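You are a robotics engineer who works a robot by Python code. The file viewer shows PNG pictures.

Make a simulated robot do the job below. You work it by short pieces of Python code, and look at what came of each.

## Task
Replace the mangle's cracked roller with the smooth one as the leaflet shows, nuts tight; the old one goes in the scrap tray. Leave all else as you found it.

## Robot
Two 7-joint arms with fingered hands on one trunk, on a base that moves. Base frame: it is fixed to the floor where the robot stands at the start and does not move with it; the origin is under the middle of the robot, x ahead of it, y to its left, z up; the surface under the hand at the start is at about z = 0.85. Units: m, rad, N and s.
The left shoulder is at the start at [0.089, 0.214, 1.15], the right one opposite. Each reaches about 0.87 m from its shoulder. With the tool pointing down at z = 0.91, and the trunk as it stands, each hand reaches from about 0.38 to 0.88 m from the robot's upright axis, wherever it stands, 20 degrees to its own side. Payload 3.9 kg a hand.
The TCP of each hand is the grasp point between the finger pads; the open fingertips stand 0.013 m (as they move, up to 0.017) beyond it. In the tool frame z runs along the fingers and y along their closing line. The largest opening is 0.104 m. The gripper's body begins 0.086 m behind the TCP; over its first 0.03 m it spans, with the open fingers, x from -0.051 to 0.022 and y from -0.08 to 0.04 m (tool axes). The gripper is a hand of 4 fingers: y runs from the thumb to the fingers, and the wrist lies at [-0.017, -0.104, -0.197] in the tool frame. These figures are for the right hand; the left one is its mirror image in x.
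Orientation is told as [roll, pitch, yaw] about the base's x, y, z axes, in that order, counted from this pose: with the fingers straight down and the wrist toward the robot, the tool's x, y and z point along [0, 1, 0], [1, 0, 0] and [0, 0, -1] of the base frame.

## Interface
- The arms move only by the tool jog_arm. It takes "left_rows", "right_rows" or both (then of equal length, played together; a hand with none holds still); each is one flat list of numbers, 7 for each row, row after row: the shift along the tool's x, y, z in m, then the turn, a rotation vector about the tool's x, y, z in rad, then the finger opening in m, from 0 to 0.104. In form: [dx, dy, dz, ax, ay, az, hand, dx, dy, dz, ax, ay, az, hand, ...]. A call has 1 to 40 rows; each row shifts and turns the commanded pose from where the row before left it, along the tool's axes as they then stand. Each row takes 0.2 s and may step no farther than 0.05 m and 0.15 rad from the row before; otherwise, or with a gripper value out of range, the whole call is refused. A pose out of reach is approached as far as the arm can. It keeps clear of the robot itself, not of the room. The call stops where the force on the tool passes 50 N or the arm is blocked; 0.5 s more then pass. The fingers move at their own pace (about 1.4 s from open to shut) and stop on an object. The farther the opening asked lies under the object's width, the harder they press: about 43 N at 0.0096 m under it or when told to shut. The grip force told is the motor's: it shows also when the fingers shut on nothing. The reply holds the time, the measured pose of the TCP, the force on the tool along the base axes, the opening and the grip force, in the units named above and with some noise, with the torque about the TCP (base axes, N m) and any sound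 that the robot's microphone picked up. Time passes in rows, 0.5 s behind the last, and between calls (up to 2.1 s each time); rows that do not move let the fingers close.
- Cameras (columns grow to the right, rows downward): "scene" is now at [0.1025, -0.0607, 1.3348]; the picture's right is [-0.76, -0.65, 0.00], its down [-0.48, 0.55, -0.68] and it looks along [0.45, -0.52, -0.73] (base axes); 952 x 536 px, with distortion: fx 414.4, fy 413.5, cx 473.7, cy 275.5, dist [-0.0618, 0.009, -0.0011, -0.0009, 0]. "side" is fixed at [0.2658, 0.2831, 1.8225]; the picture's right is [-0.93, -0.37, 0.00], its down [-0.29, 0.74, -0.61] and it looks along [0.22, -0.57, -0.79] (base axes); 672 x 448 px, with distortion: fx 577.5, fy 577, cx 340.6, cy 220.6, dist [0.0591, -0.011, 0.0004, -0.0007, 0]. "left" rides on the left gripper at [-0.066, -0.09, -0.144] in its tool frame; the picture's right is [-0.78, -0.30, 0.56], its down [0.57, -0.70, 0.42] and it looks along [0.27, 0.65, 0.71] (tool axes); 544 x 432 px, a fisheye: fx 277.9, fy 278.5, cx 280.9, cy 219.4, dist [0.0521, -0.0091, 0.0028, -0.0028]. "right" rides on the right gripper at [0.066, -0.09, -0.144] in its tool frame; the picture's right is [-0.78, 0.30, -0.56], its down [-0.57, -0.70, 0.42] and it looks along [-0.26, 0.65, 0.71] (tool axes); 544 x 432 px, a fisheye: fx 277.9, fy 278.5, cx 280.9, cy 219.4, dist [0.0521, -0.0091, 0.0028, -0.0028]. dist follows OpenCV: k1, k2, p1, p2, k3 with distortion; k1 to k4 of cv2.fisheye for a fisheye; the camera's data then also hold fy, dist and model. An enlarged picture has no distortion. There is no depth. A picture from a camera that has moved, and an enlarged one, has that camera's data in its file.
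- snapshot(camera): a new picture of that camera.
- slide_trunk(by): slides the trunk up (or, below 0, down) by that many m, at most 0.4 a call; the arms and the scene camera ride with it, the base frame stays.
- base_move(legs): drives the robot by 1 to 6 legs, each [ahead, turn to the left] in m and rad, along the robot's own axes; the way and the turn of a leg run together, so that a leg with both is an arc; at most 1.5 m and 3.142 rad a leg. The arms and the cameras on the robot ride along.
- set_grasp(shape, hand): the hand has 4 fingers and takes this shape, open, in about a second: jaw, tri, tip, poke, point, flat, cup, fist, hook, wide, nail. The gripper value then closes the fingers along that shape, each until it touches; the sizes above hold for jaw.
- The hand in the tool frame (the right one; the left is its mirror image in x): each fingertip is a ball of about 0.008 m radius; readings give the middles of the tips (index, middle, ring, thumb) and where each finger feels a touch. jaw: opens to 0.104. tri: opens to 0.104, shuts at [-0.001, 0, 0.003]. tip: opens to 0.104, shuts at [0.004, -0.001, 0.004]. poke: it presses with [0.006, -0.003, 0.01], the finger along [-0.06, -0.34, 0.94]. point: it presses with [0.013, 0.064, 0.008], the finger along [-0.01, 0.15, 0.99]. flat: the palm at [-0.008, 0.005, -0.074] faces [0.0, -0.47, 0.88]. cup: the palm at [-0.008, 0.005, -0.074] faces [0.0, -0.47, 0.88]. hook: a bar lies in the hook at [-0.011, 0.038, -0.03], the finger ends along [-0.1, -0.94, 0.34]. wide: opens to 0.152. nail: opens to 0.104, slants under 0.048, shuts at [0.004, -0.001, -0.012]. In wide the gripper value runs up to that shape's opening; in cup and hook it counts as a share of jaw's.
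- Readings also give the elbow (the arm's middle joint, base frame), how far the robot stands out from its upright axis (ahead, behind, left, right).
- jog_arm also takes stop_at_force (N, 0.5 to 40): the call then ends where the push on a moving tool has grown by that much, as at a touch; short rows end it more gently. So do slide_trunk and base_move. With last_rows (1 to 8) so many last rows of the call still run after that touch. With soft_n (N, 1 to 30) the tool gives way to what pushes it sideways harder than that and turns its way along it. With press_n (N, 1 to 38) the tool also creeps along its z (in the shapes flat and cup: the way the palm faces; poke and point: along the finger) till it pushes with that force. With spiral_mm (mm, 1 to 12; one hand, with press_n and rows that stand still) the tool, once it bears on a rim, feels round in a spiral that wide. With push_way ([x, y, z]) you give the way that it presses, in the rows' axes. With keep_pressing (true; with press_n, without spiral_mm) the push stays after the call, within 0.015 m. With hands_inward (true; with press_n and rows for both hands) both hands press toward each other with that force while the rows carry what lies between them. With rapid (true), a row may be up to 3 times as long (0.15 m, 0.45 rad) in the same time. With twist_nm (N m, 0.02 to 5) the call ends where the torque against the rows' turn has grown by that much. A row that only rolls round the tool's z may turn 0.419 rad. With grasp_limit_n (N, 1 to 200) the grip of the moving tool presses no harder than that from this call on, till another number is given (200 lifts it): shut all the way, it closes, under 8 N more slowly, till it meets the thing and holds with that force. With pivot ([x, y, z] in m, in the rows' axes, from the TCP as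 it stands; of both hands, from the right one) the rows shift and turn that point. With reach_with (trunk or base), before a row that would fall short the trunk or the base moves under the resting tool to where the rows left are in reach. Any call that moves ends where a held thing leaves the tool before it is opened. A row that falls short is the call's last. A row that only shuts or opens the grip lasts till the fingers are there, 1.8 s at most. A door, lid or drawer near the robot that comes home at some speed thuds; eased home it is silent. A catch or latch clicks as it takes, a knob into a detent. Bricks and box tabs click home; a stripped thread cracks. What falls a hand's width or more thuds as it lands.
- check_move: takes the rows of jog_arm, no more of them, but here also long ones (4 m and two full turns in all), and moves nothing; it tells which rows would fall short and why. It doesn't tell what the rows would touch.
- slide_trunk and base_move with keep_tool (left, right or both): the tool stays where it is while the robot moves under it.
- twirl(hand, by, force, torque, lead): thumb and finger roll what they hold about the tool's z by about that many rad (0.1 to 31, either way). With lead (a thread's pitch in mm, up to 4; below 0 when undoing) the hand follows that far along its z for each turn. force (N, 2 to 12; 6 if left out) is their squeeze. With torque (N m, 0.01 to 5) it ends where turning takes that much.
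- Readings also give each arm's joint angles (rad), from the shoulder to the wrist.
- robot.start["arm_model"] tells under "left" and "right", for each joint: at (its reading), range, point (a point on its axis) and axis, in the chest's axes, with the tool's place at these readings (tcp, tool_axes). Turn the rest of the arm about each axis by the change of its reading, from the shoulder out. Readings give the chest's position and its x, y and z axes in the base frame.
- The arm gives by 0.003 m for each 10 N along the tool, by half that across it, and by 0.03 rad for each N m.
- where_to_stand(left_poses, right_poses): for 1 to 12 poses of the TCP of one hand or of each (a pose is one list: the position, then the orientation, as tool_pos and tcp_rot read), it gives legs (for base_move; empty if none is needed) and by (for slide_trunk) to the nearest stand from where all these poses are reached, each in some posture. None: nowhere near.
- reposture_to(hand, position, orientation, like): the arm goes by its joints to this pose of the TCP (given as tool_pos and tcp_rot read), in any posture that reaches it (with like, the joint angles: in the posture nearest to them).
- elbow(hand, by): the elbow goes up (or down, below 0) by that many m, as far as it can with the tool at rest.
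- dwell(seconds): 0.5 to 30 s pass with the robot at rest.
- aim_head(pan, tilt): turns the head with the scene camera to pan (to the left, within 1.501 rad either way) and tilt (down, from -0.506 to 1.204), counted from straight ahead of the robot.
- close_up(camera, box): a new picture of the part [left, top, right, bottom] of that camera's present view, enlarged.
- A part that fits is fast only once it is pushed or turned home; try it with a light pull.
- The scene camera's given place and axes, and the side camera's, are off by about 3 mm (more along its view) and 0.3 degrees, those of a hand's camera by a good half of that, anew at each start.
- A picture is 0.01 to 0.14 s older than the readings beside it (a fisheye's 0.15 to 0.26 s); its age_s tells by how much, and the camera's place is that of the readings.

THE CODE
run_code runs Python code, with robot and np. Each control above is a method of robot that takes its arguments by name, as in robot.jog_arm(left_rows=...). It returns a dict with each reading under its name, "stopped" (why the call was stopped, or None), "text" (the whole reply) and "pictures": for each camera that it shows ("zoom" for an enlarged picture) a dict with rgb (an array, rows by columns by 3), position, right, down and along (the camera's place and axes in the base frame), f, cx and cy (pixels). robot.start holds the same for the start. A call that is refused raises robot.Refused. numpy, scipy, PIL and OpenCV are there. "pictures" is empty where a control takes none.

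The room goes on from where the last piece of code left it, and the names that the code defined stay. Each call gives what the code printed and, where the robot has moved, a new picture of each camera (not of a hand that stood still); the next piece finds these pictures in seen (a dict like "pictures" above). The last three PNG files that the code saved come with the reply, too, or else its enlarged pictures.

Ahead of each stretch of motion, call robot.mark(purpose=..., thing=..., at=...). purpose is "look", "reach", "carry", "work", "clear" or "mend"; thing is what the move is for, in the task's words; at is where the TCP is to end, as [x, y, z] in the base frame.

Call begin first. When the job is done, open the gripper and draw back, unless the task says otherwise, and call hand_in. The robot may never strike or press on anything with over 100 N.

Request:
begin()

```text
The code runs in /workdir/runs/start0.
time: 0.0
left_tool_pos: [0.6042, -0.0695, 1.2295]
left_tcp_rot: [0.0, 0.001, 0.002]
left_wrist_force: [0.1, 0.3, 0.2]
left_wrist_torque: [0.02, -0.01, -0.03]
left_gripper_width: 0.1036
left_grasp_force: 0.0
left_shape: jaw
left_fingertips: [[-0.0116, 0.059, 0.004], [0.0109, 0.0596, 0.0045], [0.0349, 0.0602, -0.0002], [0.0004, -0.0601, 0.0007]]
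left_joint angles: [2.018, 0.565, -1.121, 0.979, -1.778, 1.621, -2.307]
left_elbow: [0.3403, 0.2212, 1.2943]
right_tool_pos: [0.4154, -0.459, 1.2546]
right_tcp_rot: [0.0, -0.001, 0.0]
right_wrist_force: [-0.3, -0.6, 0.4]
right_wrist_torque: [-0.02, -0.02, 0.02]
right_gripper_width: 0.1036
right_grasp_force: 0.1
right_shape: jaw
right_fingertips: [[0.0119, 0.0586, 0.0031], [-0.0117, 0.0601, 0.0043], [-0.0349, 0.0592, 0.0], [-0.0004, -0.0602, 0.0016]]
right_joint angles: [0.478, 1.508, 0.606, 1.859, 1.573, -2.005, 0.38]
right_elbow: [0.1389, -0.5084, 1.1426]
trunk travel left (down, up): [-0.575, 0.365]
robot x, y, heading: [-0.0018, -0.0011, -0.004]
stands out: [0.68, 0.235, 0.296, 0.573]
chest position: [-0.0003, -0.0009, 1.1218]
chest axes: [[1.0, 0.0, -0.0002], [0.0, 1.0, 0.0002], [0.0002, -0.0002, 1.0]]
head pan, tilt: [-0.859, 0.817]
at 0 s; pictures: scene, right, left, side
```

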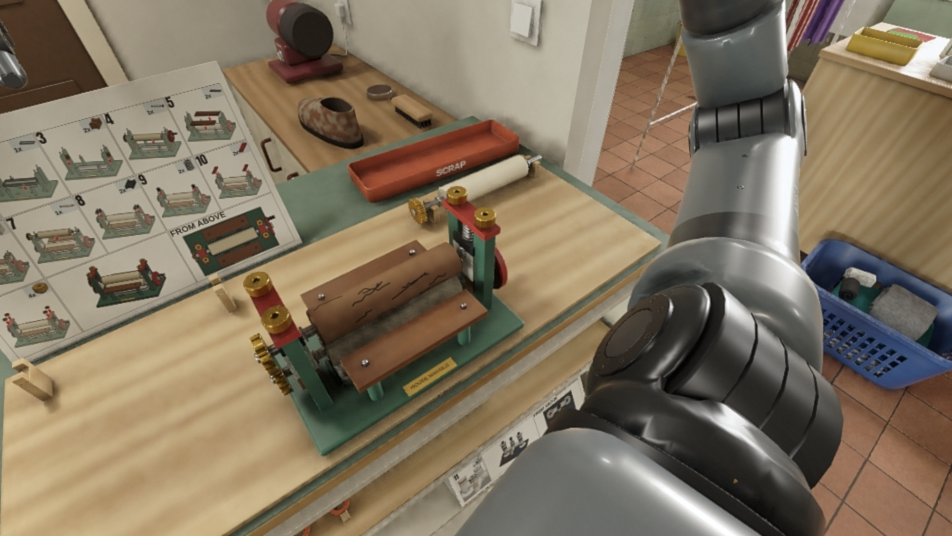

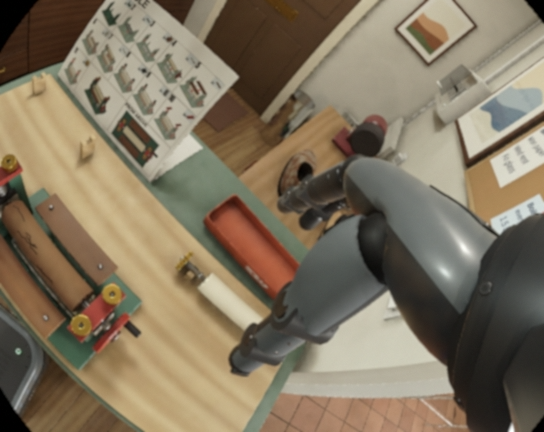

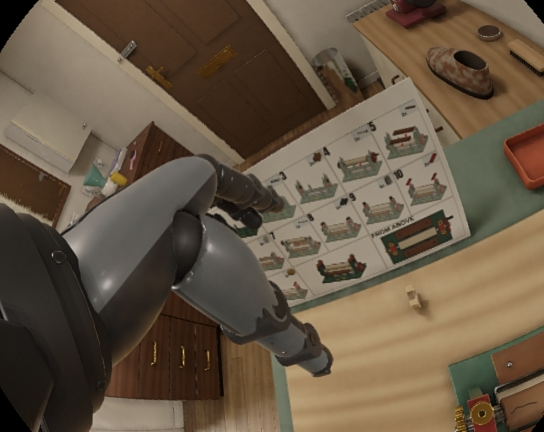

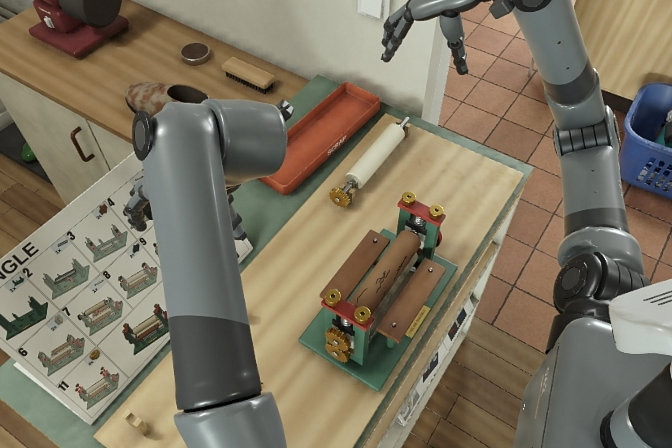

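```python
from PIL import Image
import cv2, json
print(robot.start.keys())
for k,v in robot.start['pictures'].items():
    print(k,{a:b for a,b in v.items() if a!='rgb'})
def cu(cam,box,name):
    r=robot.close_up(camera=cam,box=box)
    p=r['pictures']['zoom']
    Image.fromarray(p['rgb']).save(name+'.png')
    return p
z1=cu('scene',[0,50,310,360],'z1')
z2=cu('scene',[220,160,540,460],'z2')
z3=cu('side',[280,170,480,400],'z3')
print({a:b for a,b in z1.items() if a!='rgb'},z1['rgb'].shape)
print(robot.start['arm_model'])
```

```text
dict_keys(['stopped', 'text', 'time', 'left_tool_pos', 'left_tcp_rot', 'left_wrist_force', 'left_wrist_torque', 'left_gripper_width', 'left_grasp_force', 'left_shape', 'left_fingertips', 'left_joint angles', 'left_elbow', 'right_tool_pos', 'right_tcp_rot', 'right_wrist_force', 'right_wrist_torque', 'right_gripper_width', 'right_grasp_force', 'right_shape', 'right_fingertips', 'right_joint angles', 'right_elbow', 'trunk travel left (down, up)', 'robot x, y, heading', 'stands out', 'chest position', 'chest axes', 'head pan, tilt', 'pictures', 'arm_model'])
scene {'position': array([ 0.1025, -0.0607,  1.3348]), 'right': array([-0.7568, -0.6536,  0.    ]), 'down': array([-0.4763,  0.5515, -0.6848]), 'along': array([ 0.4476, -0.5183, -0.7287]), 'f': 414.4, 'cx': 473.7, 'cy': 275.5, 'fy': 413.5, 'dist': array([-0.0618,  0.009 , -0.0011, -0.0009,  0.    ]), 'model': 'radial', 'age_s': 0.052}
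right {'position': array([ 0.3246, -0.3942,  1.3986]), 'right': array([ 0.2954, -0.7767,  0.5564]), 'down': array([-0.7012, -0.5718, -0.426 ]), 'along': array([ 0.6489, -0.2642, -0.7135]), 'f': 277.9, 'cx': 280.9, 'cy': 219.4, 'fy': 278.5, 'dist': array([ 0.0521, -0.0091,  0.0028, -0.0028]), 'model': 'fisheye', 'age_s': 0.205}
left {'position': array([ 0.5131, -0.1357,  1.3726]), 'right': array([-0.2965, -0.776 , -0.5567]), 'down': array([-0.7019,  0.5723, -0.424 ]), 'along': array([ 0.6476,  0.2651, -0.7144]), 'f': 277.9, 'cx': 280.9, 'cy': 219.4, 'fy': 278.5, 'dist': array([ 0.0521, -0.0091,  0.0028, -0.0028]), 'model': 'fisheye', 'age_s': 0.233}
side {'position': array([0.2658, 0.2831, 1.8225]), 'right': array([-0.9302, -0.3671,  0.    ]), 'down': array([-0.2915,  0.7386, -0.6079]), 'along': array([ 0.2232, -0.5655, -0.794 ]), 'f': 577.5, 'cx': 340.6, 'cy': 220.6, 'fy': 577.0, 'dist': array([ 0.0591, -0.011 ,  0.0004, -0.0007,  0.    ]), 'model': 'radial', 'age_s': 0.05}
{'position': array([ 0.1025, -0.0607,  1.3348]), 'right': array([-0.7568, -0.6536,  0.    ]), 'down': array([-0.4763,  0.5515, -0.6848]), 'along': array([ 0.4476, -0.5183, -0.7287]), 'f': 659.7, 'cx': 863.7, 'cy': 389.9, 'age_s': 0.052} (537, 952, 3)
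{'left': {'at': [2.0183, 0.56601, -1.12137, 0.97983, -1.77849, 1.62124, -2.30785], 'range': [[-1.15192, 2.96706], [-0.40143, 2.56563], [-2.56563, 2.56563], [0.03491, 2.51327], [-2.86234, 2.86234], [-2.00713, 2.00713], [-3.00197, 3.00197]], 'point': [[0.0698, 0.1537, 0.0001], [0.0883, 0.2146, 0.0282], [0.1638, 0.2257, 0.0695], [0.3406, 0.2225, 0.1724], [0.4168, 0.1612, 0.2291], [0.4977, -0.0515, 0.3047], [0.5308, -0.0515, 0.2608]], 'axis': [[0.0001, -0.9554, -0.2954], [-0.4328, -0.2663, 0.8613], [-0.8697, -0.1279, -0.4766], [0.4929, -0.1752, -0.8523], [-0.5058, 0.7394, -0.4445], [0.5912, 0.6723, 0.4456], [-0.602, 0.0001, 0.7985]], 'slides': [False, False, False, False, False, False, False], 'tcp': [0.6021, -0.0684, 0.1082], 'tool_axes': [[-0.0001, 1.0, -0.0002], [1.0, 0.0001, 0.0002], [0.0002, -0.0002, -1.0]]}, 'right': {'at': [0.47805, 1.50779, 0.60528, 1.85947, 1.57289, -2.00591, 0.38048], 'range': [[-1.15192, 2.96706], [-0.40143, 2.56563], [-2.56563, 2.56563], [0.03491, 2.51327], [-2.86234, 2.86234], [-2.00713, 2.00713], [-3.00197, 3.00197]], 'point': [[0.0698, -0.1533, 0.0001], [0.0793, -0.2222, 0.0023], [0.0934, -0.3077, 0.0002], [0.141, -0.5056, 0.0211], [0.1954, -0.4966, 0.1198], [0.3107, -0.4756, 0.329], [0.3438, -0.4756, 0.2851]], 'axis': [[-0.0001, -0.9553, 0.2957], [-0.8878, -0.136, -0.4397], [0.1634, -0.9863, -0.0248], [-0.859, -0.1546, 0.4882], [0.4187, 0.3369, 0.8433], [0.2966, -0.9285, 0.2237], [0.6019, -0.0001, -0.7985]], 'slides': [False, False, False, False, False, False, False], 'tcp': [0.4152, -0.4588, 0.1325], 'tool_axes': [[0.0, 1.0, -0.0001], [1.0, 0.0, 0.0002], [0.0002, -0.0001, -1.0]]}}
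at 0 s; pictures: z1.png, z2.png, z3.png
```

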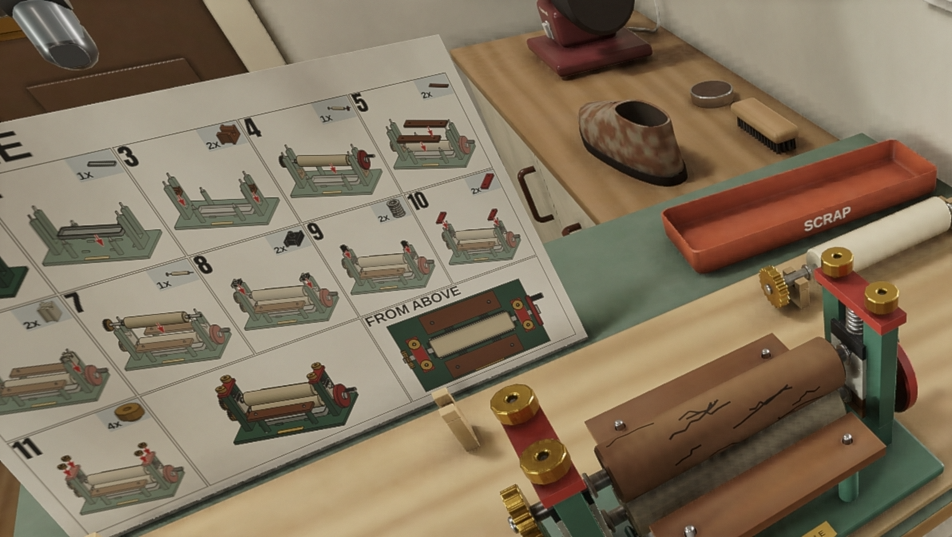

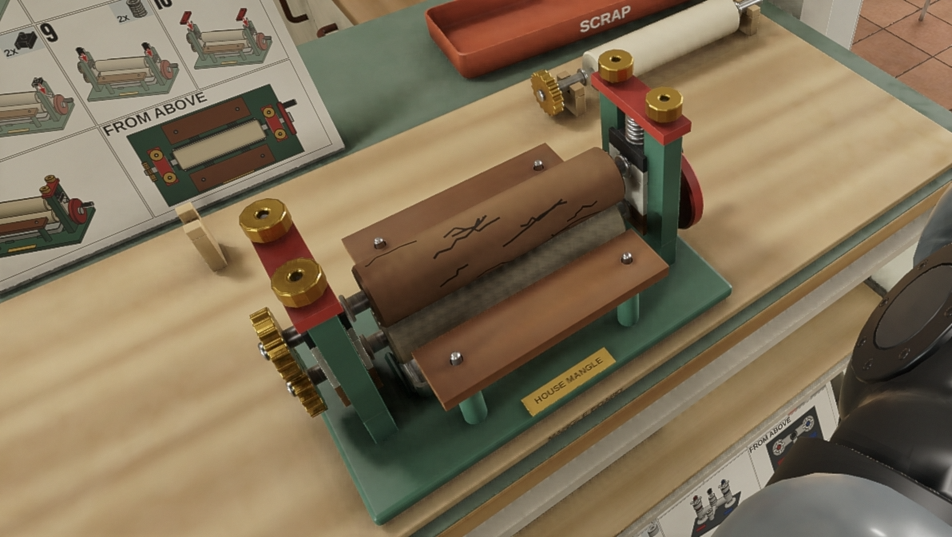

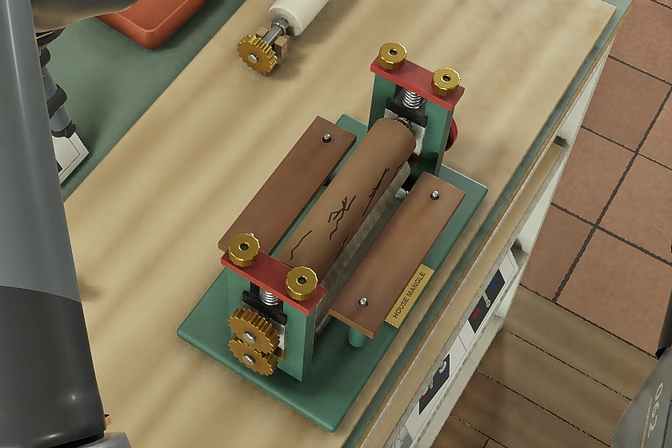

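```python
z1=cu('scene',[90,150,190,235],'z1')
z2=cu('scene',[170,140,275,205],'z2')
z3=cu('scene',[0,190,110,290],'z3')
```

```text
at 0 s; pictures: z1.png, z2.png, z3.png
```

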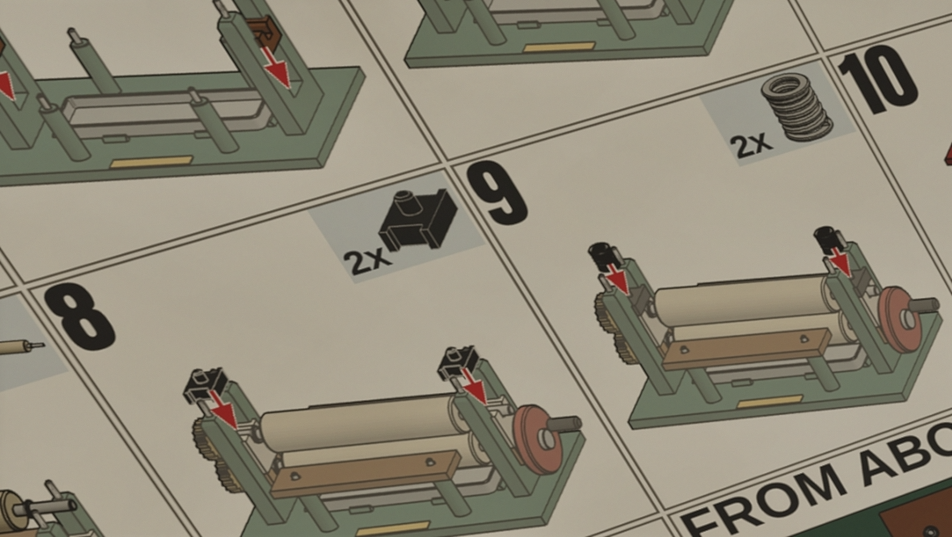

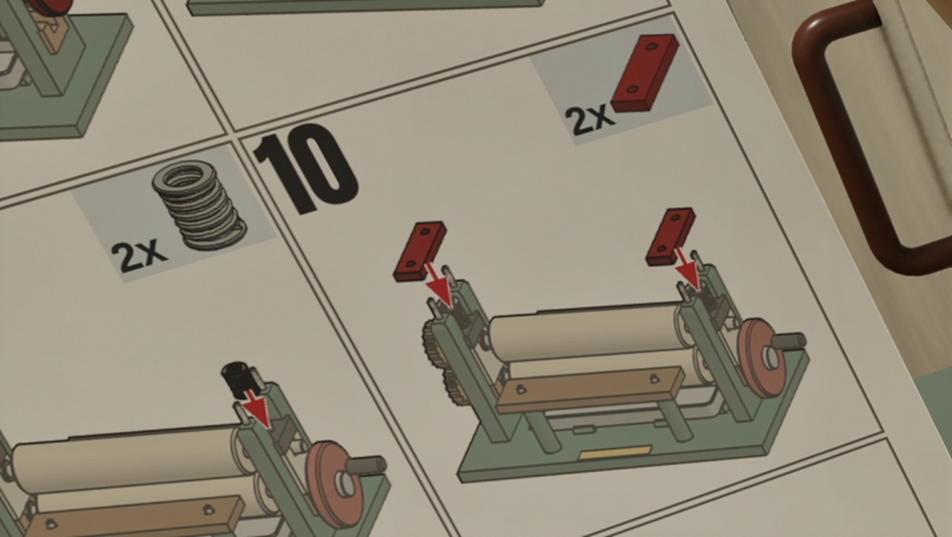

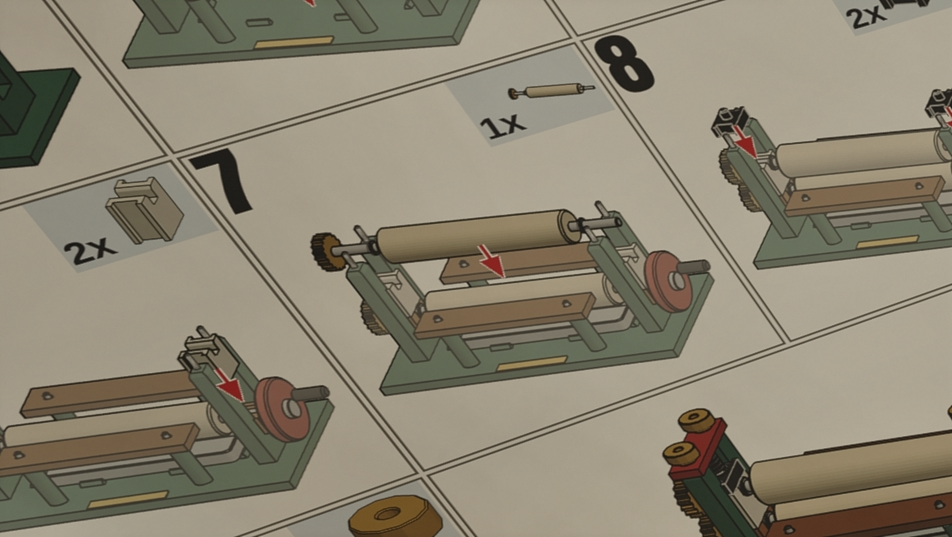

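```python
z1=cu('scene',[0,270,110,360],'z1')
z2=cu('scene',[70,235,190,325],'z2')
z3=cu('scene',[165,195,300,290],'z3')
```

```text
at 0 s; pictures: z1.png, z2.png, z3.png
```

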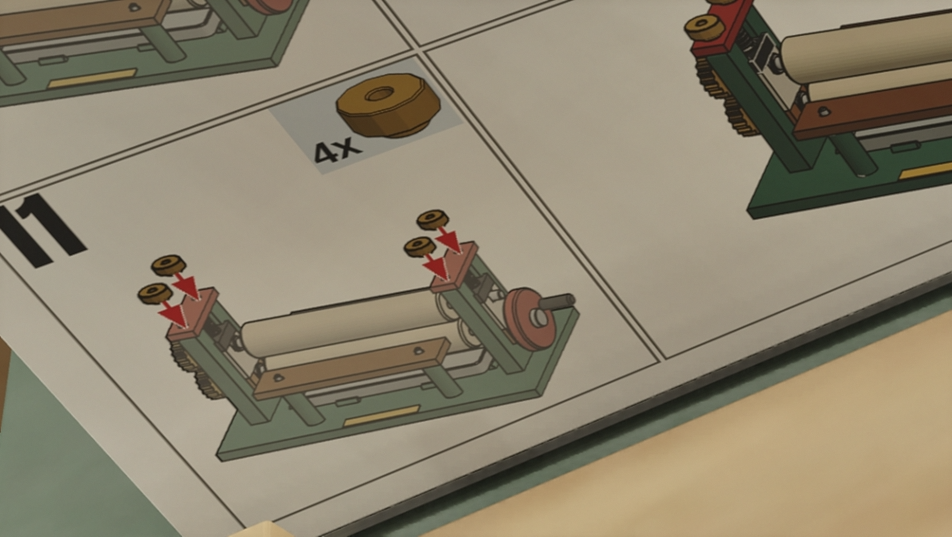

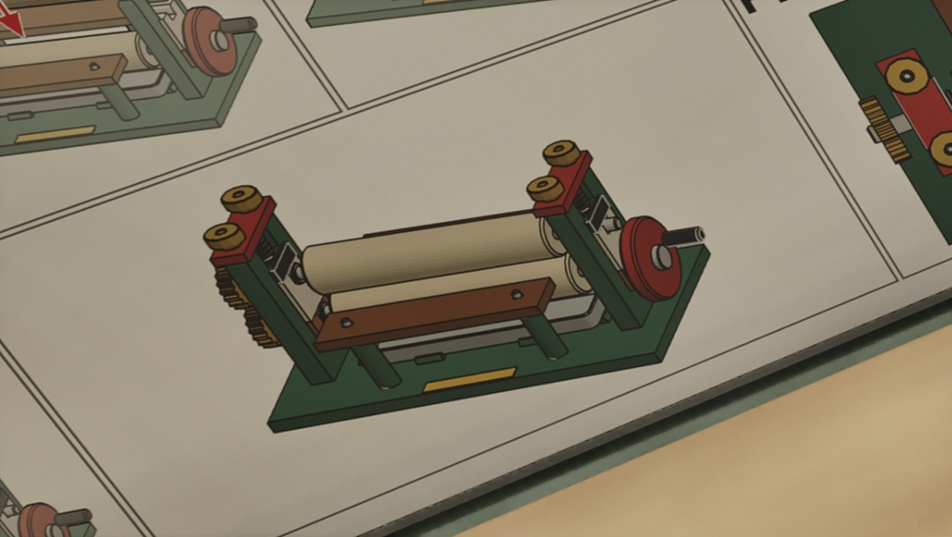

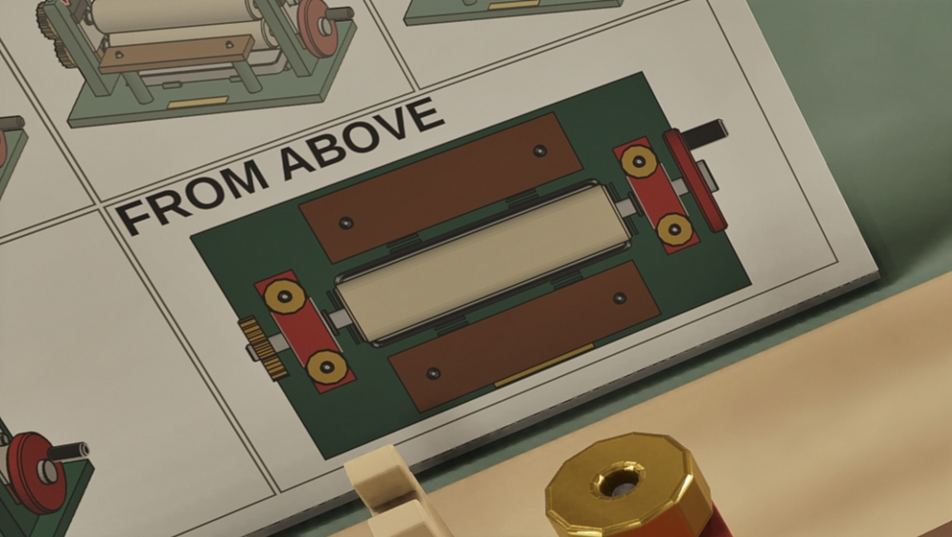

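```python
s1=cu('scene',[230,260,370,410],'z1')
s2=cu('scene',[420,175,530,305],'z2')
s3=cu('scene',[395,140,555,235],'z3')
```

```text
at 0 s; pictures: z1.png, z2.png, z3.png
```

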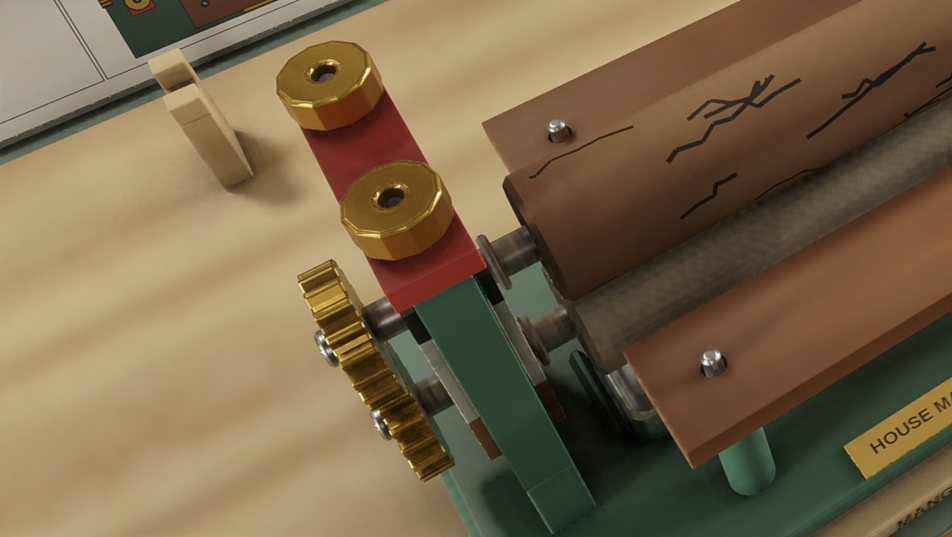

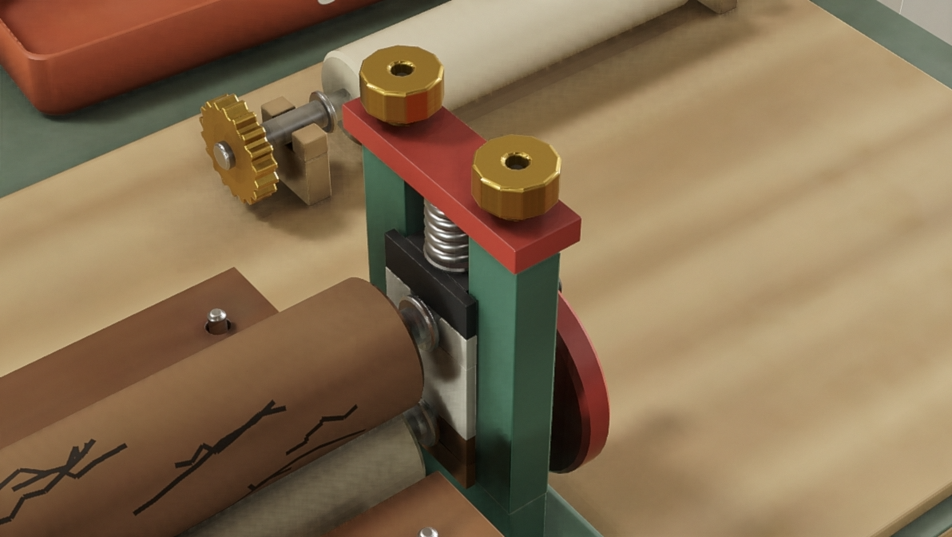

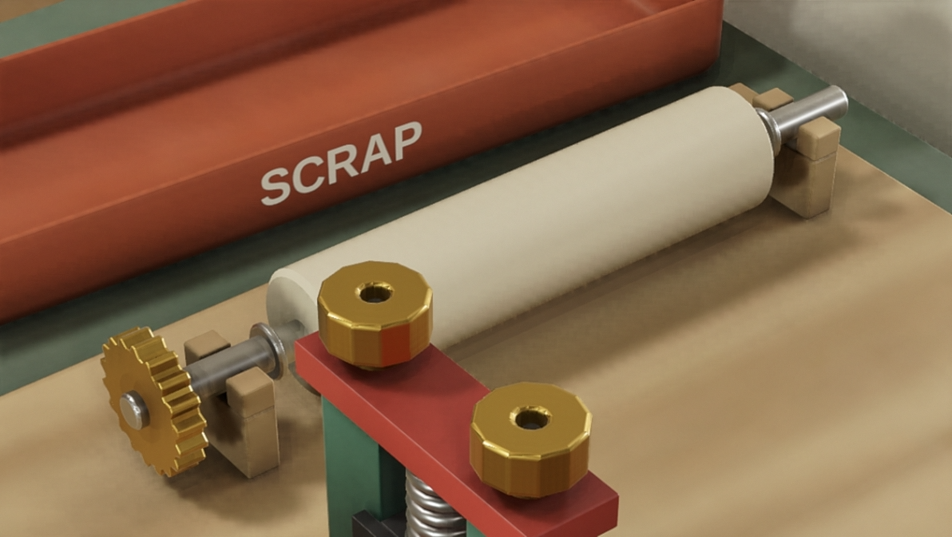

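```python
d1=cu('side',[295,280,405,370],'z1')
d2=cu('side',[370,183,480,260],'z2')
d3=cu('side',[315,105,425,215],'z3')
```

```text
at 0 s; pictures: z1.png, z2.png, z3.png
```

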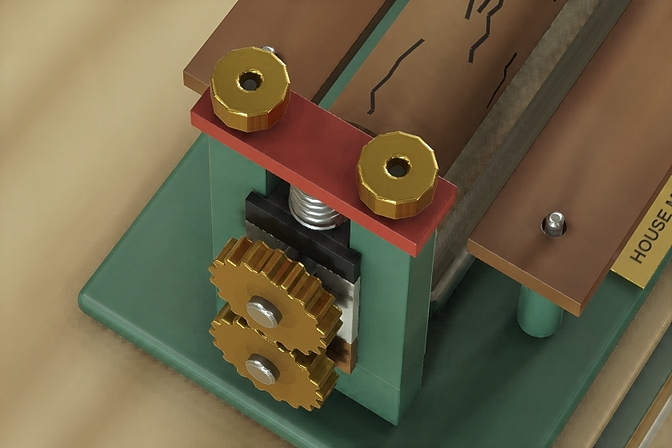

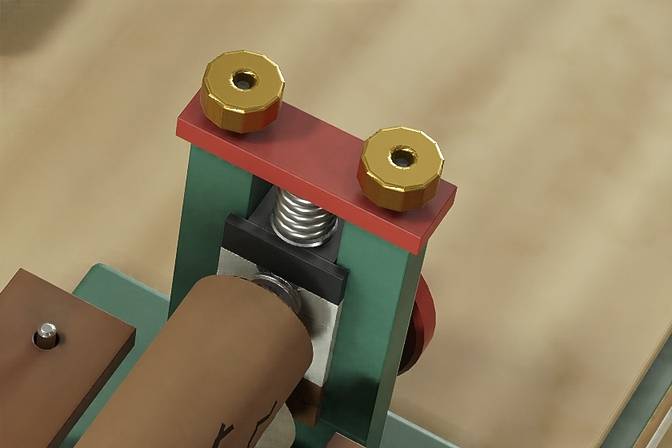

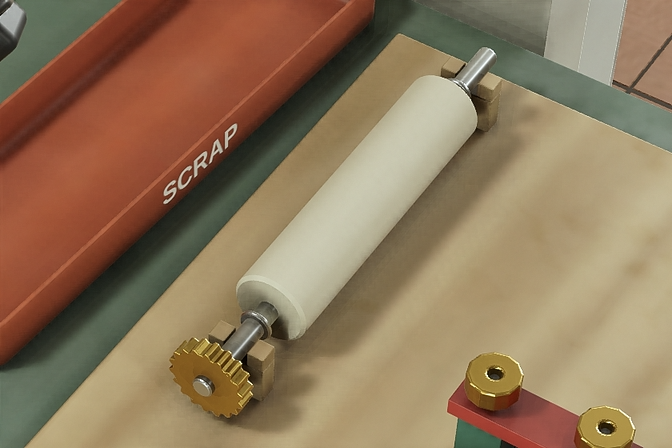

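```python
np.set_printoptions(precision=4,suppress=True)
from scipy.spatial.transform import Rotation as Rot
def ray(p,u,v):
    f=p['f']; fy=p.get('fy',f)
    if 'dist' in p and p.get('dist') is not None:
        K=np.array([[f,0,p['cx']],[0,fy,p['cy']],[0,0,1.]])
        pt=np.array([[[u,v]]],float)
        if p['model']=='fisheye': x,y=cv2.fisheye.undistortPoints(pt,K,np.array(p['dist'],float))[0,0]
        else: x,y=cv2.undistortPoints(pt,K,np.array(p['dist'],float))[0,0]
    else: x,y=(u-p['cx'])/f,(v-p['cy'])/fy
    d=x*np.array(p['right'])+y*np.array(p['down'])+np.array(p['along'])
    return np.array(p['position'],float),d/np.linalg.norm(d)
def proj(p,X):
    X=np.atleast_2d(np.array(X,float))-np.array(p['position'])
    c=np.stack([X@np.array(p['right']),X@np.array(p['down']),X@np.array(p['along'])],1)
    f=p['f']; fy=p.get('fy',f)
    K=np.array([[f,0,p['cx']],[0,fy,p['cy']],[0,0,1.]])
    if 'dist' in p and p.get('dist') is not None:
        if p['model']=='fisheye': o=cv2.fisheye.projectPoints(c[:,None,:],np.zeros(3),np.zeros(3),K,np.array(p['dist'],float))[0][:,0]
        else: o=cv2.projectPoints(c,np.zeros(3),np.zeros(3),K,np.array(p['dist'],float))[0][:,0]
    else: o=np.stack([c[:,0]/c[:,2]*f+p['cx'],c[:,1]/c[:,2]*fy+p['cy']],1)
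    return o
def tri(*obs):
    A=np.zeros((3,3));b=np.zeros(3);rs=[]
    for p,u,v in obs:
        o,d=ray(p,u,v);M=np.eye(3)-np.outer(d,d);A+=M;b+=M@o;rs.append((o,M))
    X=np.linalg.solve(A,b)
    return X,[round(1000*np.linalg.norm(M@(X-o)),1) for o,M in rs]
def onz(p,u,v,z):
    o,d=ray(p,u,v);return o+d*(z-o[2])/d[2]
P={}
def T(n,*obs):
    X,e=tri(*obs);P[n]=X;print(n,X,e);return X
T('nutLfar',(s1,324,73),(d1,250,80))
T('nutLnear',(s1,391,197),(d1,398,166))
T('nutRfar',(s2,401,68),(d2,243,79))
T('nutRnear',(s2,517,160),(d2,402,156))
T('barL_near_out_top',(s1,386,294),(d1,415,245))
T('barL_near_in_top',(s1,478,247),(d1,457,184))
T('barL_near_out_bot',(s1,397,314),(d1,415,256))
T('barR_near_in_top',(s2,515,251),(d2,420,239))
T('barR_near_in_bot',(s2,515,274),(d2,418,254))
T('barR_near_out_top',(s2,581,218),(d2,457,186))
T('barR_far_in_top',(s2,342,105),(d2,178,117))
T('capR_far_in_top',(s2,385,233),(d2,226,218))
T('capR_near_in_top',(s2,466,309),(d2,342,279))
T('capR_near_in_bot',(s2,466,340),(d2,339,305))
T('capR_far_in_bot',(s2,386,265),(d2,222,246))
T('gear_up_end',(s1,322,348),(d1,262,315))
T('gear_lo_end',(s1,379,425),(d1,261,372))
T('new_gear_end',(s3,131,411),(d3,203,387))
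T('new_far_end',(s3,841,98),(d3,488,54))
T('pin near L',(s1,712,357),(d1,555,217))
T('pin far R',(s2,217,315),(d2,47,328))
T('post L near bottom out',(s1,554,535),(d1,398,427))
T('cradle near bottom',(s3,250,479),(d3,260,401))
T('cradle far bottom',(s3,808,219),(d3,487,131))
```

```text
nutLfar [ 0.4413 -0.1285  1.0414] [np.float64(3.2), np.float64(3.2)]
nutLnear [ 0.3883 -0.1174  1.0413] [np.float64(3.3), np.float64(3.3)]
nutRfar [ 0.3941 -0.3683  1.0372] [np.float64(1.6), np.float64(1.6)]
nutRnear [ 0.3411 -0.3586  1.0356] [np.float64(1.5), np.float64(1.5)]
barL_near_out_top [ 0.3767 -0.1025  1.0251] [np.float64(3.2), np.float64(3.2)]
barL_near_in_top [ 0.3718 -0.1265  1.0251] [np.float64(3.4), np.float64(3.4)]
barL_near_out_bot [ 0.3763 -0.1025  1.0172] [np.float64(3.7), np.float64(3.7)]
barR_near_in_top [ 0.3289 -0.3435  1.0187] [np.float64(1.5), np.float64(1.5)]
barR_near_in_bot [ 0.3286 -0.3437  1.0105] [np.float64(1.9), np.float64(1.9)]
barR_near_out_top [ 0.3241 -0.3675  1.0181] [np.float64(1.6), np.float64(1.6)]
barR_far_in_top [ 0.4106 -0.3592  1.0212] [np.float64(2.0), np.float64(2.0)]
capR_far_in_top [ 0.3904 -0.355   0.9843] [np.float64(2.4), np.float64(2.4)]
capR_near_in_top [ 0.3501 -0.3474  0.9816] [np.float64(2.4), np.float64(2.4)]
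capR_near_in_bot [ 0.3492 -0.3463  0.9698] [np.float64(2.3), np.float64(2.3)]
capR_far_in_bot [ 0.3901 -0.3542  0.9712] [np.float64(2.1), np.float64(2.1)]
gear_up_end [ 0.4208 -0.0873  0.972 ] [np.float64(3.5), np.float64(3.5)]
gear_lo_end [ 0.4215 -0.0879  0.9262] [np.float64(4.0), np.float64(4.0)]
new_gear_end [ 0.5538 -0.4257  0.8896] [np.float64(2.8), np.float64(2.8)]
new_far_end [ 0.4948 -0.7255  0.8842] [np.float64(0.8), np.float64(0.8)]
pin near L [ 0.3472 -0.1661  0.9486] [np.float64(3.8), np.float64(3.8)]
pin far R [ 0.4354 -0.3196  0.947 ] [np.float64(2.9), np.float64(2.9)]
post L near bottom out [ 0.3785 -0.107   0.8773] [np.float64(4.0), np.float64(4.0)]
cradle near bottom [ 0.5325 -0.4533  0.8565] [np.float64(2.7), np.float64(2.7)]
cradle far bottom [ 0.4833 -0.695   0.8532] [np.float64(1.7), np.float64(1.7)]
at 0 s; pictures: none, as the robot has not moved
```

```python
r1=cu('right',[50,265,160,365],'z1')
r2=cu('right',[0,140,70,220],'z2')
l1=cu('left',[435,350,544,432],'z3')
```

```text
at 0 s; pictures: z1.png, z2.png, z3.png
```

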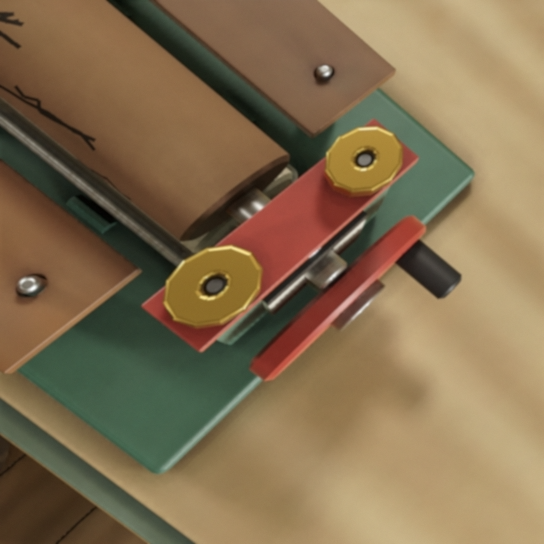

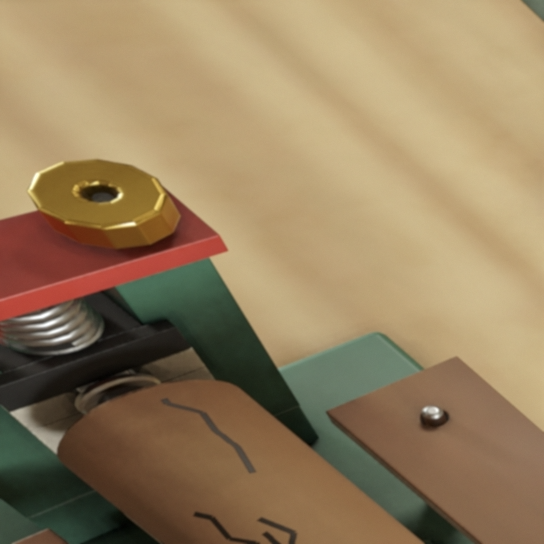

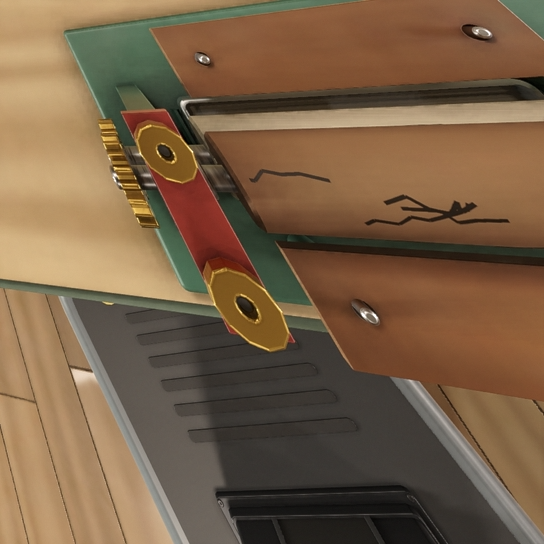

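```python
from scipy.optimize import least_squares
# mangle frame: u = across (away from robot), v = along axis towards gear (left), z
def corr(p,c):
    q=dict(p);R=Rot.from_rotvec(c[3:]).as_matrix()
    q['position']=np.array(p['position'])+c[:3]
    for k in('right','down','along'): q[k]=R@np.array(p[k])
    return q
names=['cx','cy','psi','nu','nv','nz','bu','bw','bz','bt','cu','cw','cz','ct','pu','pv','pz']
x0=dict(cx=.391,cy=-.243,psi=-.194,nu=.027,nv=.123,nz=1.039,bu=.042,bw=.012,bz=1.022,bt=.008,cu=.021,cw=.013,cz=.983,ct=.012,pu=.029,pv=.084,pz=.948)
def M2B(m,u,v,z):
    c,s=np.cos(m['psi']),np.sin(m['psi'])
    return np.array([m['cx']+c*u-s*v,m['cy']+s*u+c*v,z])
OB=[
 (lambda m:(m['nu'],m['nv'],m['nz']),[('scene',s1,324,73),('side',d1,250,80),('right',r2,98,192),('left',l1,165,152)]),
 (lambda m:(-m['nu'],m['nv'],m['nz']),[('scene',s1,391,197),('side',d1,398,166),('left',l1,247,307)]),
 (lambda m:(m['nu'],-m['nv'],m['nz']),[('scene',s2,401,68),('side',d2,243,79),('right',r1,365,158)]),
 (lambda m:(-m['nu'],-m['nv'],m['nz']),[('scene',s2,517,160),('side',d2,402,156),('right',r1,214,285)]),
 (lambda m:(-m['bu'],m['nv']+m['bw'],m['bz']),[('scene',s1,386,294),('side',d1,415,245)]),
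 (lambda m:(-m['bu'],m['nv']-m['bw'],m['bz']),[('scene',s1,478,247),('side',d1,457,184)]),
 (lambda m:(m['bu'],m['nv']+m['bw'],m['bz']),[('side',d1,191,112),('left',l1,122,112)]),
 (lambda m:(m['bu'],m['nv']-m['bw'],m['bz']),[('right',r2,219,236),('left',l1,164,109)]),
 (lambda m:(m['bu'],m['nv']-m['bw'],m['bz']-m['bt']),[('right',r2,228,251)]),
 (lambda m:(-m['bu'],m['nv']+m['bw'],m['bz']-m['bt']),[('scene',s1,397,314),('side',d1,415,256)]),
 (lambda m:(-m['bu'],-m['nv']+m['bw'],m['bz']),[('scene',s2,515,251),('side',d2,420,239),('right',r1,142,305)]),
 (lambda m:(-m['bu'],-m['nv']+m['bw'],m['bz']-m['bt']),[('scene',s2,515,274),('side',d2,418,254)]),
 (lambda m:(-m['bu'],-m['nv']-m['bw'],m['bz']),[('scene',s2,581,218),('side',d2,457,186),('right',r1,201,351)]),
 (lambda m:(m['bu'],-m['nv']+m['bw'],m['bz']),[('scene',s2,342,105),('side',d2,178,117),('right',r1,374,121)]),
 (lambda m:(m['bu'],-m['nv']-m['bw'],m['bz']),[('right',r1,419,158)]),
 (lambda m:(m['cu'],-m['nv']+m['cw'],m['cz']),[('scene',s2,385,233),('side',d2,226,218)]),
 (lambda m:(-m['cu'],-m['nv']+m['cw'],m['cz']),[('scene',s2,466,309),('side',d2,342,279)]),
 (lambda m:(-m['cu'],-m['nv']+m['cw'],m['cz']-m['ct']),[('scene',s2,466,340),('side',d2,339,305)]),
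 (lambda m:(m['cu'],-m['nv']+m['cw'],m['cz']-m['ct']),[('scene',s2,386,265),('side',d2,222,246)]),
 (lambda m:(m['cu'],m['nv']+m['cw'],m['cz']),[('side',d1,246,198)]),
 (lambda m:(-m['cu'],m['nv']+m['cw'],m['cz']),[('side',d1,356,260)]),
 (lambda m:(-m['pu'],m['pv'],m['pz']),[('scene',s1,712,357),('side',d1,555,217),('left',l1,370,317)]),
 (lambda m:(m['pu'],m['pv'],m['pz']),[('scene',s1,557,126),('right',r2,431,412),('left',l1,204,59)]),
 (lambda m:(m['pu'],-m['pv'],m['pz']),[('scene',s2,217,315),('side',d2,47,328),('right',r1,325,71),('left',l1,484,33)]),
 (lambda m:(-m['pu'],-m['pv'],m['pz']),[('right',r1,29,286)]),
]
FREE=[[('scene',s3,131,411),('side',d3,203,387)],[('scene',s3,841,98),('side',d3,488,54)],[('scene',s1,322,348),('side',d1,262,315)],[('scene',s1,379,425),('side',d1,261,372)]]
cams=['scene','side','left','right']
sig={'scene':(.003,.0052),'side':(.003,.0052),'left':(.0018,.003),'right':(.0018,.003)}
def resid(x,verbose=False):
    m=dict(zip(names,x));C={c:x[len(names)+6*i:len(names)+6*i+6] for i,c in enumerate(cams)}
    r=[]
    for k,(fn,obs) in enumerate(OB):
        X=M2B(m,*fn(m))
        for c,p,u,v in obs:
            o,d=ray(corr(p,C[c]),u,v);e=np.cross(d,X-o);r+=list(e/0.0004)
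            if verbose and np.linalg.norm(e)>.0007: print(k,c,round(np.linalg.norm(e)*1000,1))
    for obs in FREE:
        X,_=tri(*[(corr(p,C[c]),u,v) for c,p,u,v in obs])
        for c,p,u,v in obs:
            o,d=ray(corr(p,C[c]),u,v);r+=list(np.cross(d,X-o)/0.0005)
        if verbose: print('free',X)
    for c in cams: r+=list(C[c][:3]/sig[c][0])+list(C[c][3:]/sig[c][1])
    return np.array(r)
x0['pu']=.055;x0['pv']=.067
sol=least_squares(resid,np.r_[[x0[n] for n in names],np.zeros(24)],loss='soft_l1',x_scale=.001)
m=dict(zip(names,sol.x));print({k:round(float(v),4) for k,v in m.items()})
CC={c:sol.x[len(names)+6*i:len(names)+6*i+6] for i,c in enumerate(cams)}
print(CC);resid(sol.x,True)
cov=np.linalg.inv(sol.jac.T@sol.jac);print(np.sqrt(np.diag(cov))[:len(names)])
```

```text
{'cx': 0.3901, 'cy': -0.2418, 'psi': -0.2109, 'nu': 0.027, 'nv': 0.1202, 'nz': 1.0379, 'bu': 0.0418, 'bw': 0.0119, 'bz': 1.0215, 'bt': 0.0081, 'cu': 0.0209, 'cw': 0.0126, 'cz': 0.9859, 'ct': 0.0136, 'pu': 0.058, 'pv': 0.0652, 'pz': 0.9476}
{'scene': array([ 0.0036, -0.0036, -0.0051, -0.0002, -0.002 , -0.0027]), 'side': array([ 0.0006,  0.0021,  0.0007,  0.0025,  0.0016, -0.002 ]), 'left': array([-0.0013, -0.0001,  0.0009,  0.0002, -0.0015,  0.004 ]), 'right': array([ 0.    ,  0.0003, -0.0001, -0.0005, -0.0001, -0.0011])}
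6 left 0.7
7 left 1.3
13 right 0.8
16 scene 0.8
20 side 1.2
free [ 0.5512 -0.4235  0.8901]
free [ 0.49   -0.7161  0.8884]
free [ 0.4219 -0.0887  0.9677]
free [ 0.4227 -0.0893  0.9218]
[0.0015 0.0014 0.0023 0.0002 0.0006 0.0026 0.0002 0.0001 0.0026 0.0004
 0.0002 0.0003 0.0028 0.0005 0.0003 0.0004 0.003 ]
at 0 s; pictures: none, as the robot has not moved
```

```python
def B2M(X):
    c,s=np.cos(m['psi']),np.sin(m['psi']);dx,dy=X[0]-m['cx'],X[1]-m['cy']
    return np.array([c*dx+s*dy,-s*dx+c*dy,X[2]])
def MB(u,v,z): return M2B(m,u,v,z)
def onp(p,uu,vv,ax,val):
    o,d=ray(p,uu,vv);a=B2M(o);b=B2M(o+d)-a
    return a+b*(val-a[ax])/b[ax]
S1,S2,S3=[corr(p,CC['scene']) for p in(s1,s2,s3)]
D1,D2,D3=[corr(p,CC['side']) for p in(d1,d2,d3)]
R1,R2=[corr(p,CC['right']) for p in(r1,r2)];L1=corr(l1,CC['left'])
print('nut dia',np.linalg.norm(onp(S2,472,165,2,1.037)-onp(S2,561,158,2,1.037)),np.linalg.norm(onp(D2,360,158,2,1.037)-onp(D2,445,158,2,1.037)))
# nut side height
a=onp(S2,523,186,2,m['nz']-.0008);print('nut top front',a, 'bottom',onp(S2,523,219,1,a[1]),onp(S2,523,219,0,a[0]))
print('post near in corner',onp(S2,516,275,2,m['bz']-m['bt']),onp(S2,559,252,2,m['bz']-m['bt']),onp(S2,470,241,2,m['bz']-m['bt']))
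print('post R near', B2M(tri((S2,510,515),(D2,374,408))[0]))
for nm,p,uv in [('slot near edge',D2,(342,230)),('slot far edge',D2,(252,185)),('post far',D2,(191,147)),('post near',D2,(406,255)),('post near low',D2,(372,420))]:
    print(nm,onp(p,*uv,1,-.1202+.009))
print('spring',onp(D2,271,220,1,-.1202),onp(D2,338,222,1,-.1202),onp(S2,424,245,1,-.1202),onp(S2,447,272,1,-.1202+.007))
print('cap flange top rear edge',onp(D2,231,212,2,m['cz']),onp(D2,347,268,2,m['cz']),onp(D2,226,218,2,m['cz']),onp(D2,342,279,2,m['cz']))
print('cap L',onp(D1,246,198,2,m['cz']),onp(D1,250,191,2,m['cz']),onp(D1,361,253,2,m['cz']),onp(D1,356,260,2,m['cz']))
print('gear ends',B2M(np.array([.4219,-.0887,.9677])),B2M(np.array([.4227,-.0893,.9218])))
print('base corners z', B2M(tri((D1,80,300),(L1,66,33))[0]))
print('cradle bottoms',tri((S3,250,479),(D3,260,401)),tri((S3,808,219),(D3,487,131)))
print('new roller',tri((S3,131,411),(D3,203,387)),tri((S3,841,98),(D3,488,54)))
t1=cu('scene',[335,105,535,215],'z1');t2=cu('side',[250,70,400,200],'z2');t3=cu('right',[165,185,305,345],'z3')
```

```text
nut dia 0.0247279919374337 0.025363152724377568
nut top front [-0.036  -0.1155  1.0371] bottom [-0.0364 -0.1155  1.0258] [-0.036  -0.1158  1.0254]
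post near in corner [-0.0425 -0.1084  1.0134] [-0.0423 -0.124   1.0134] [-0.0234 -0.107   1.0134]
post R near [-0.0367 -0.1165  0.9066]
slot near edge [-0.0162 -0.1112  1.0034]
slot far edge [ 0.0153 -0.1112  1.0035]
post far [ 0.0374 -0.1112  1.007 ]
post near [-0.0377 -0.1112  1.0066]
post near low [-0.0386 -0.1112  0.9177]
spring [ 0.0108 -0.1202  0.979 ] [-0.0112 -0.1202  0.994 ] [ 0.018  -0.1202  0.9763] [-0.0036 -0.1132  0.9841]
cap flange top rear edge [ 0.0209 -0.1111  0.9859] [-0.0199 -0.1119  0.9859] [ 0.021  -0.1082  0.9859] [-0.0206 -0.1073  0.9859]
cap L [0.0209 0.1326 0.9859] [0.0212 0.1298 0.9859] [-0.0204  0.1285  0.9859] [-0.0204  0.1315  0.9859]
gear ends [-0.001   0.1564  0.9677] [-0.0001  0.156   0.9218]
base corners z [0.0829 0.148  0.867 ]
cradle bottoms (array([ 0.5294, -0.45  ,  0.8583]), [np.float64(0.1), np.float64(0.1)]) (array([ 0.4785, -0.6852,  0.8586]), [np.float64(0.3), np.float64(0.3)])
new roller (array([ 0.5512, -0.4235,  0.8901]), [np.float64(0.2), np.float64(0.2)]) (array([ 0.49  , -0.7161,  0.8884]), [np.float64(0.3), np.float64(0.3)])
at 0 s; pictures: z1.png, z2.png, z3.png
```

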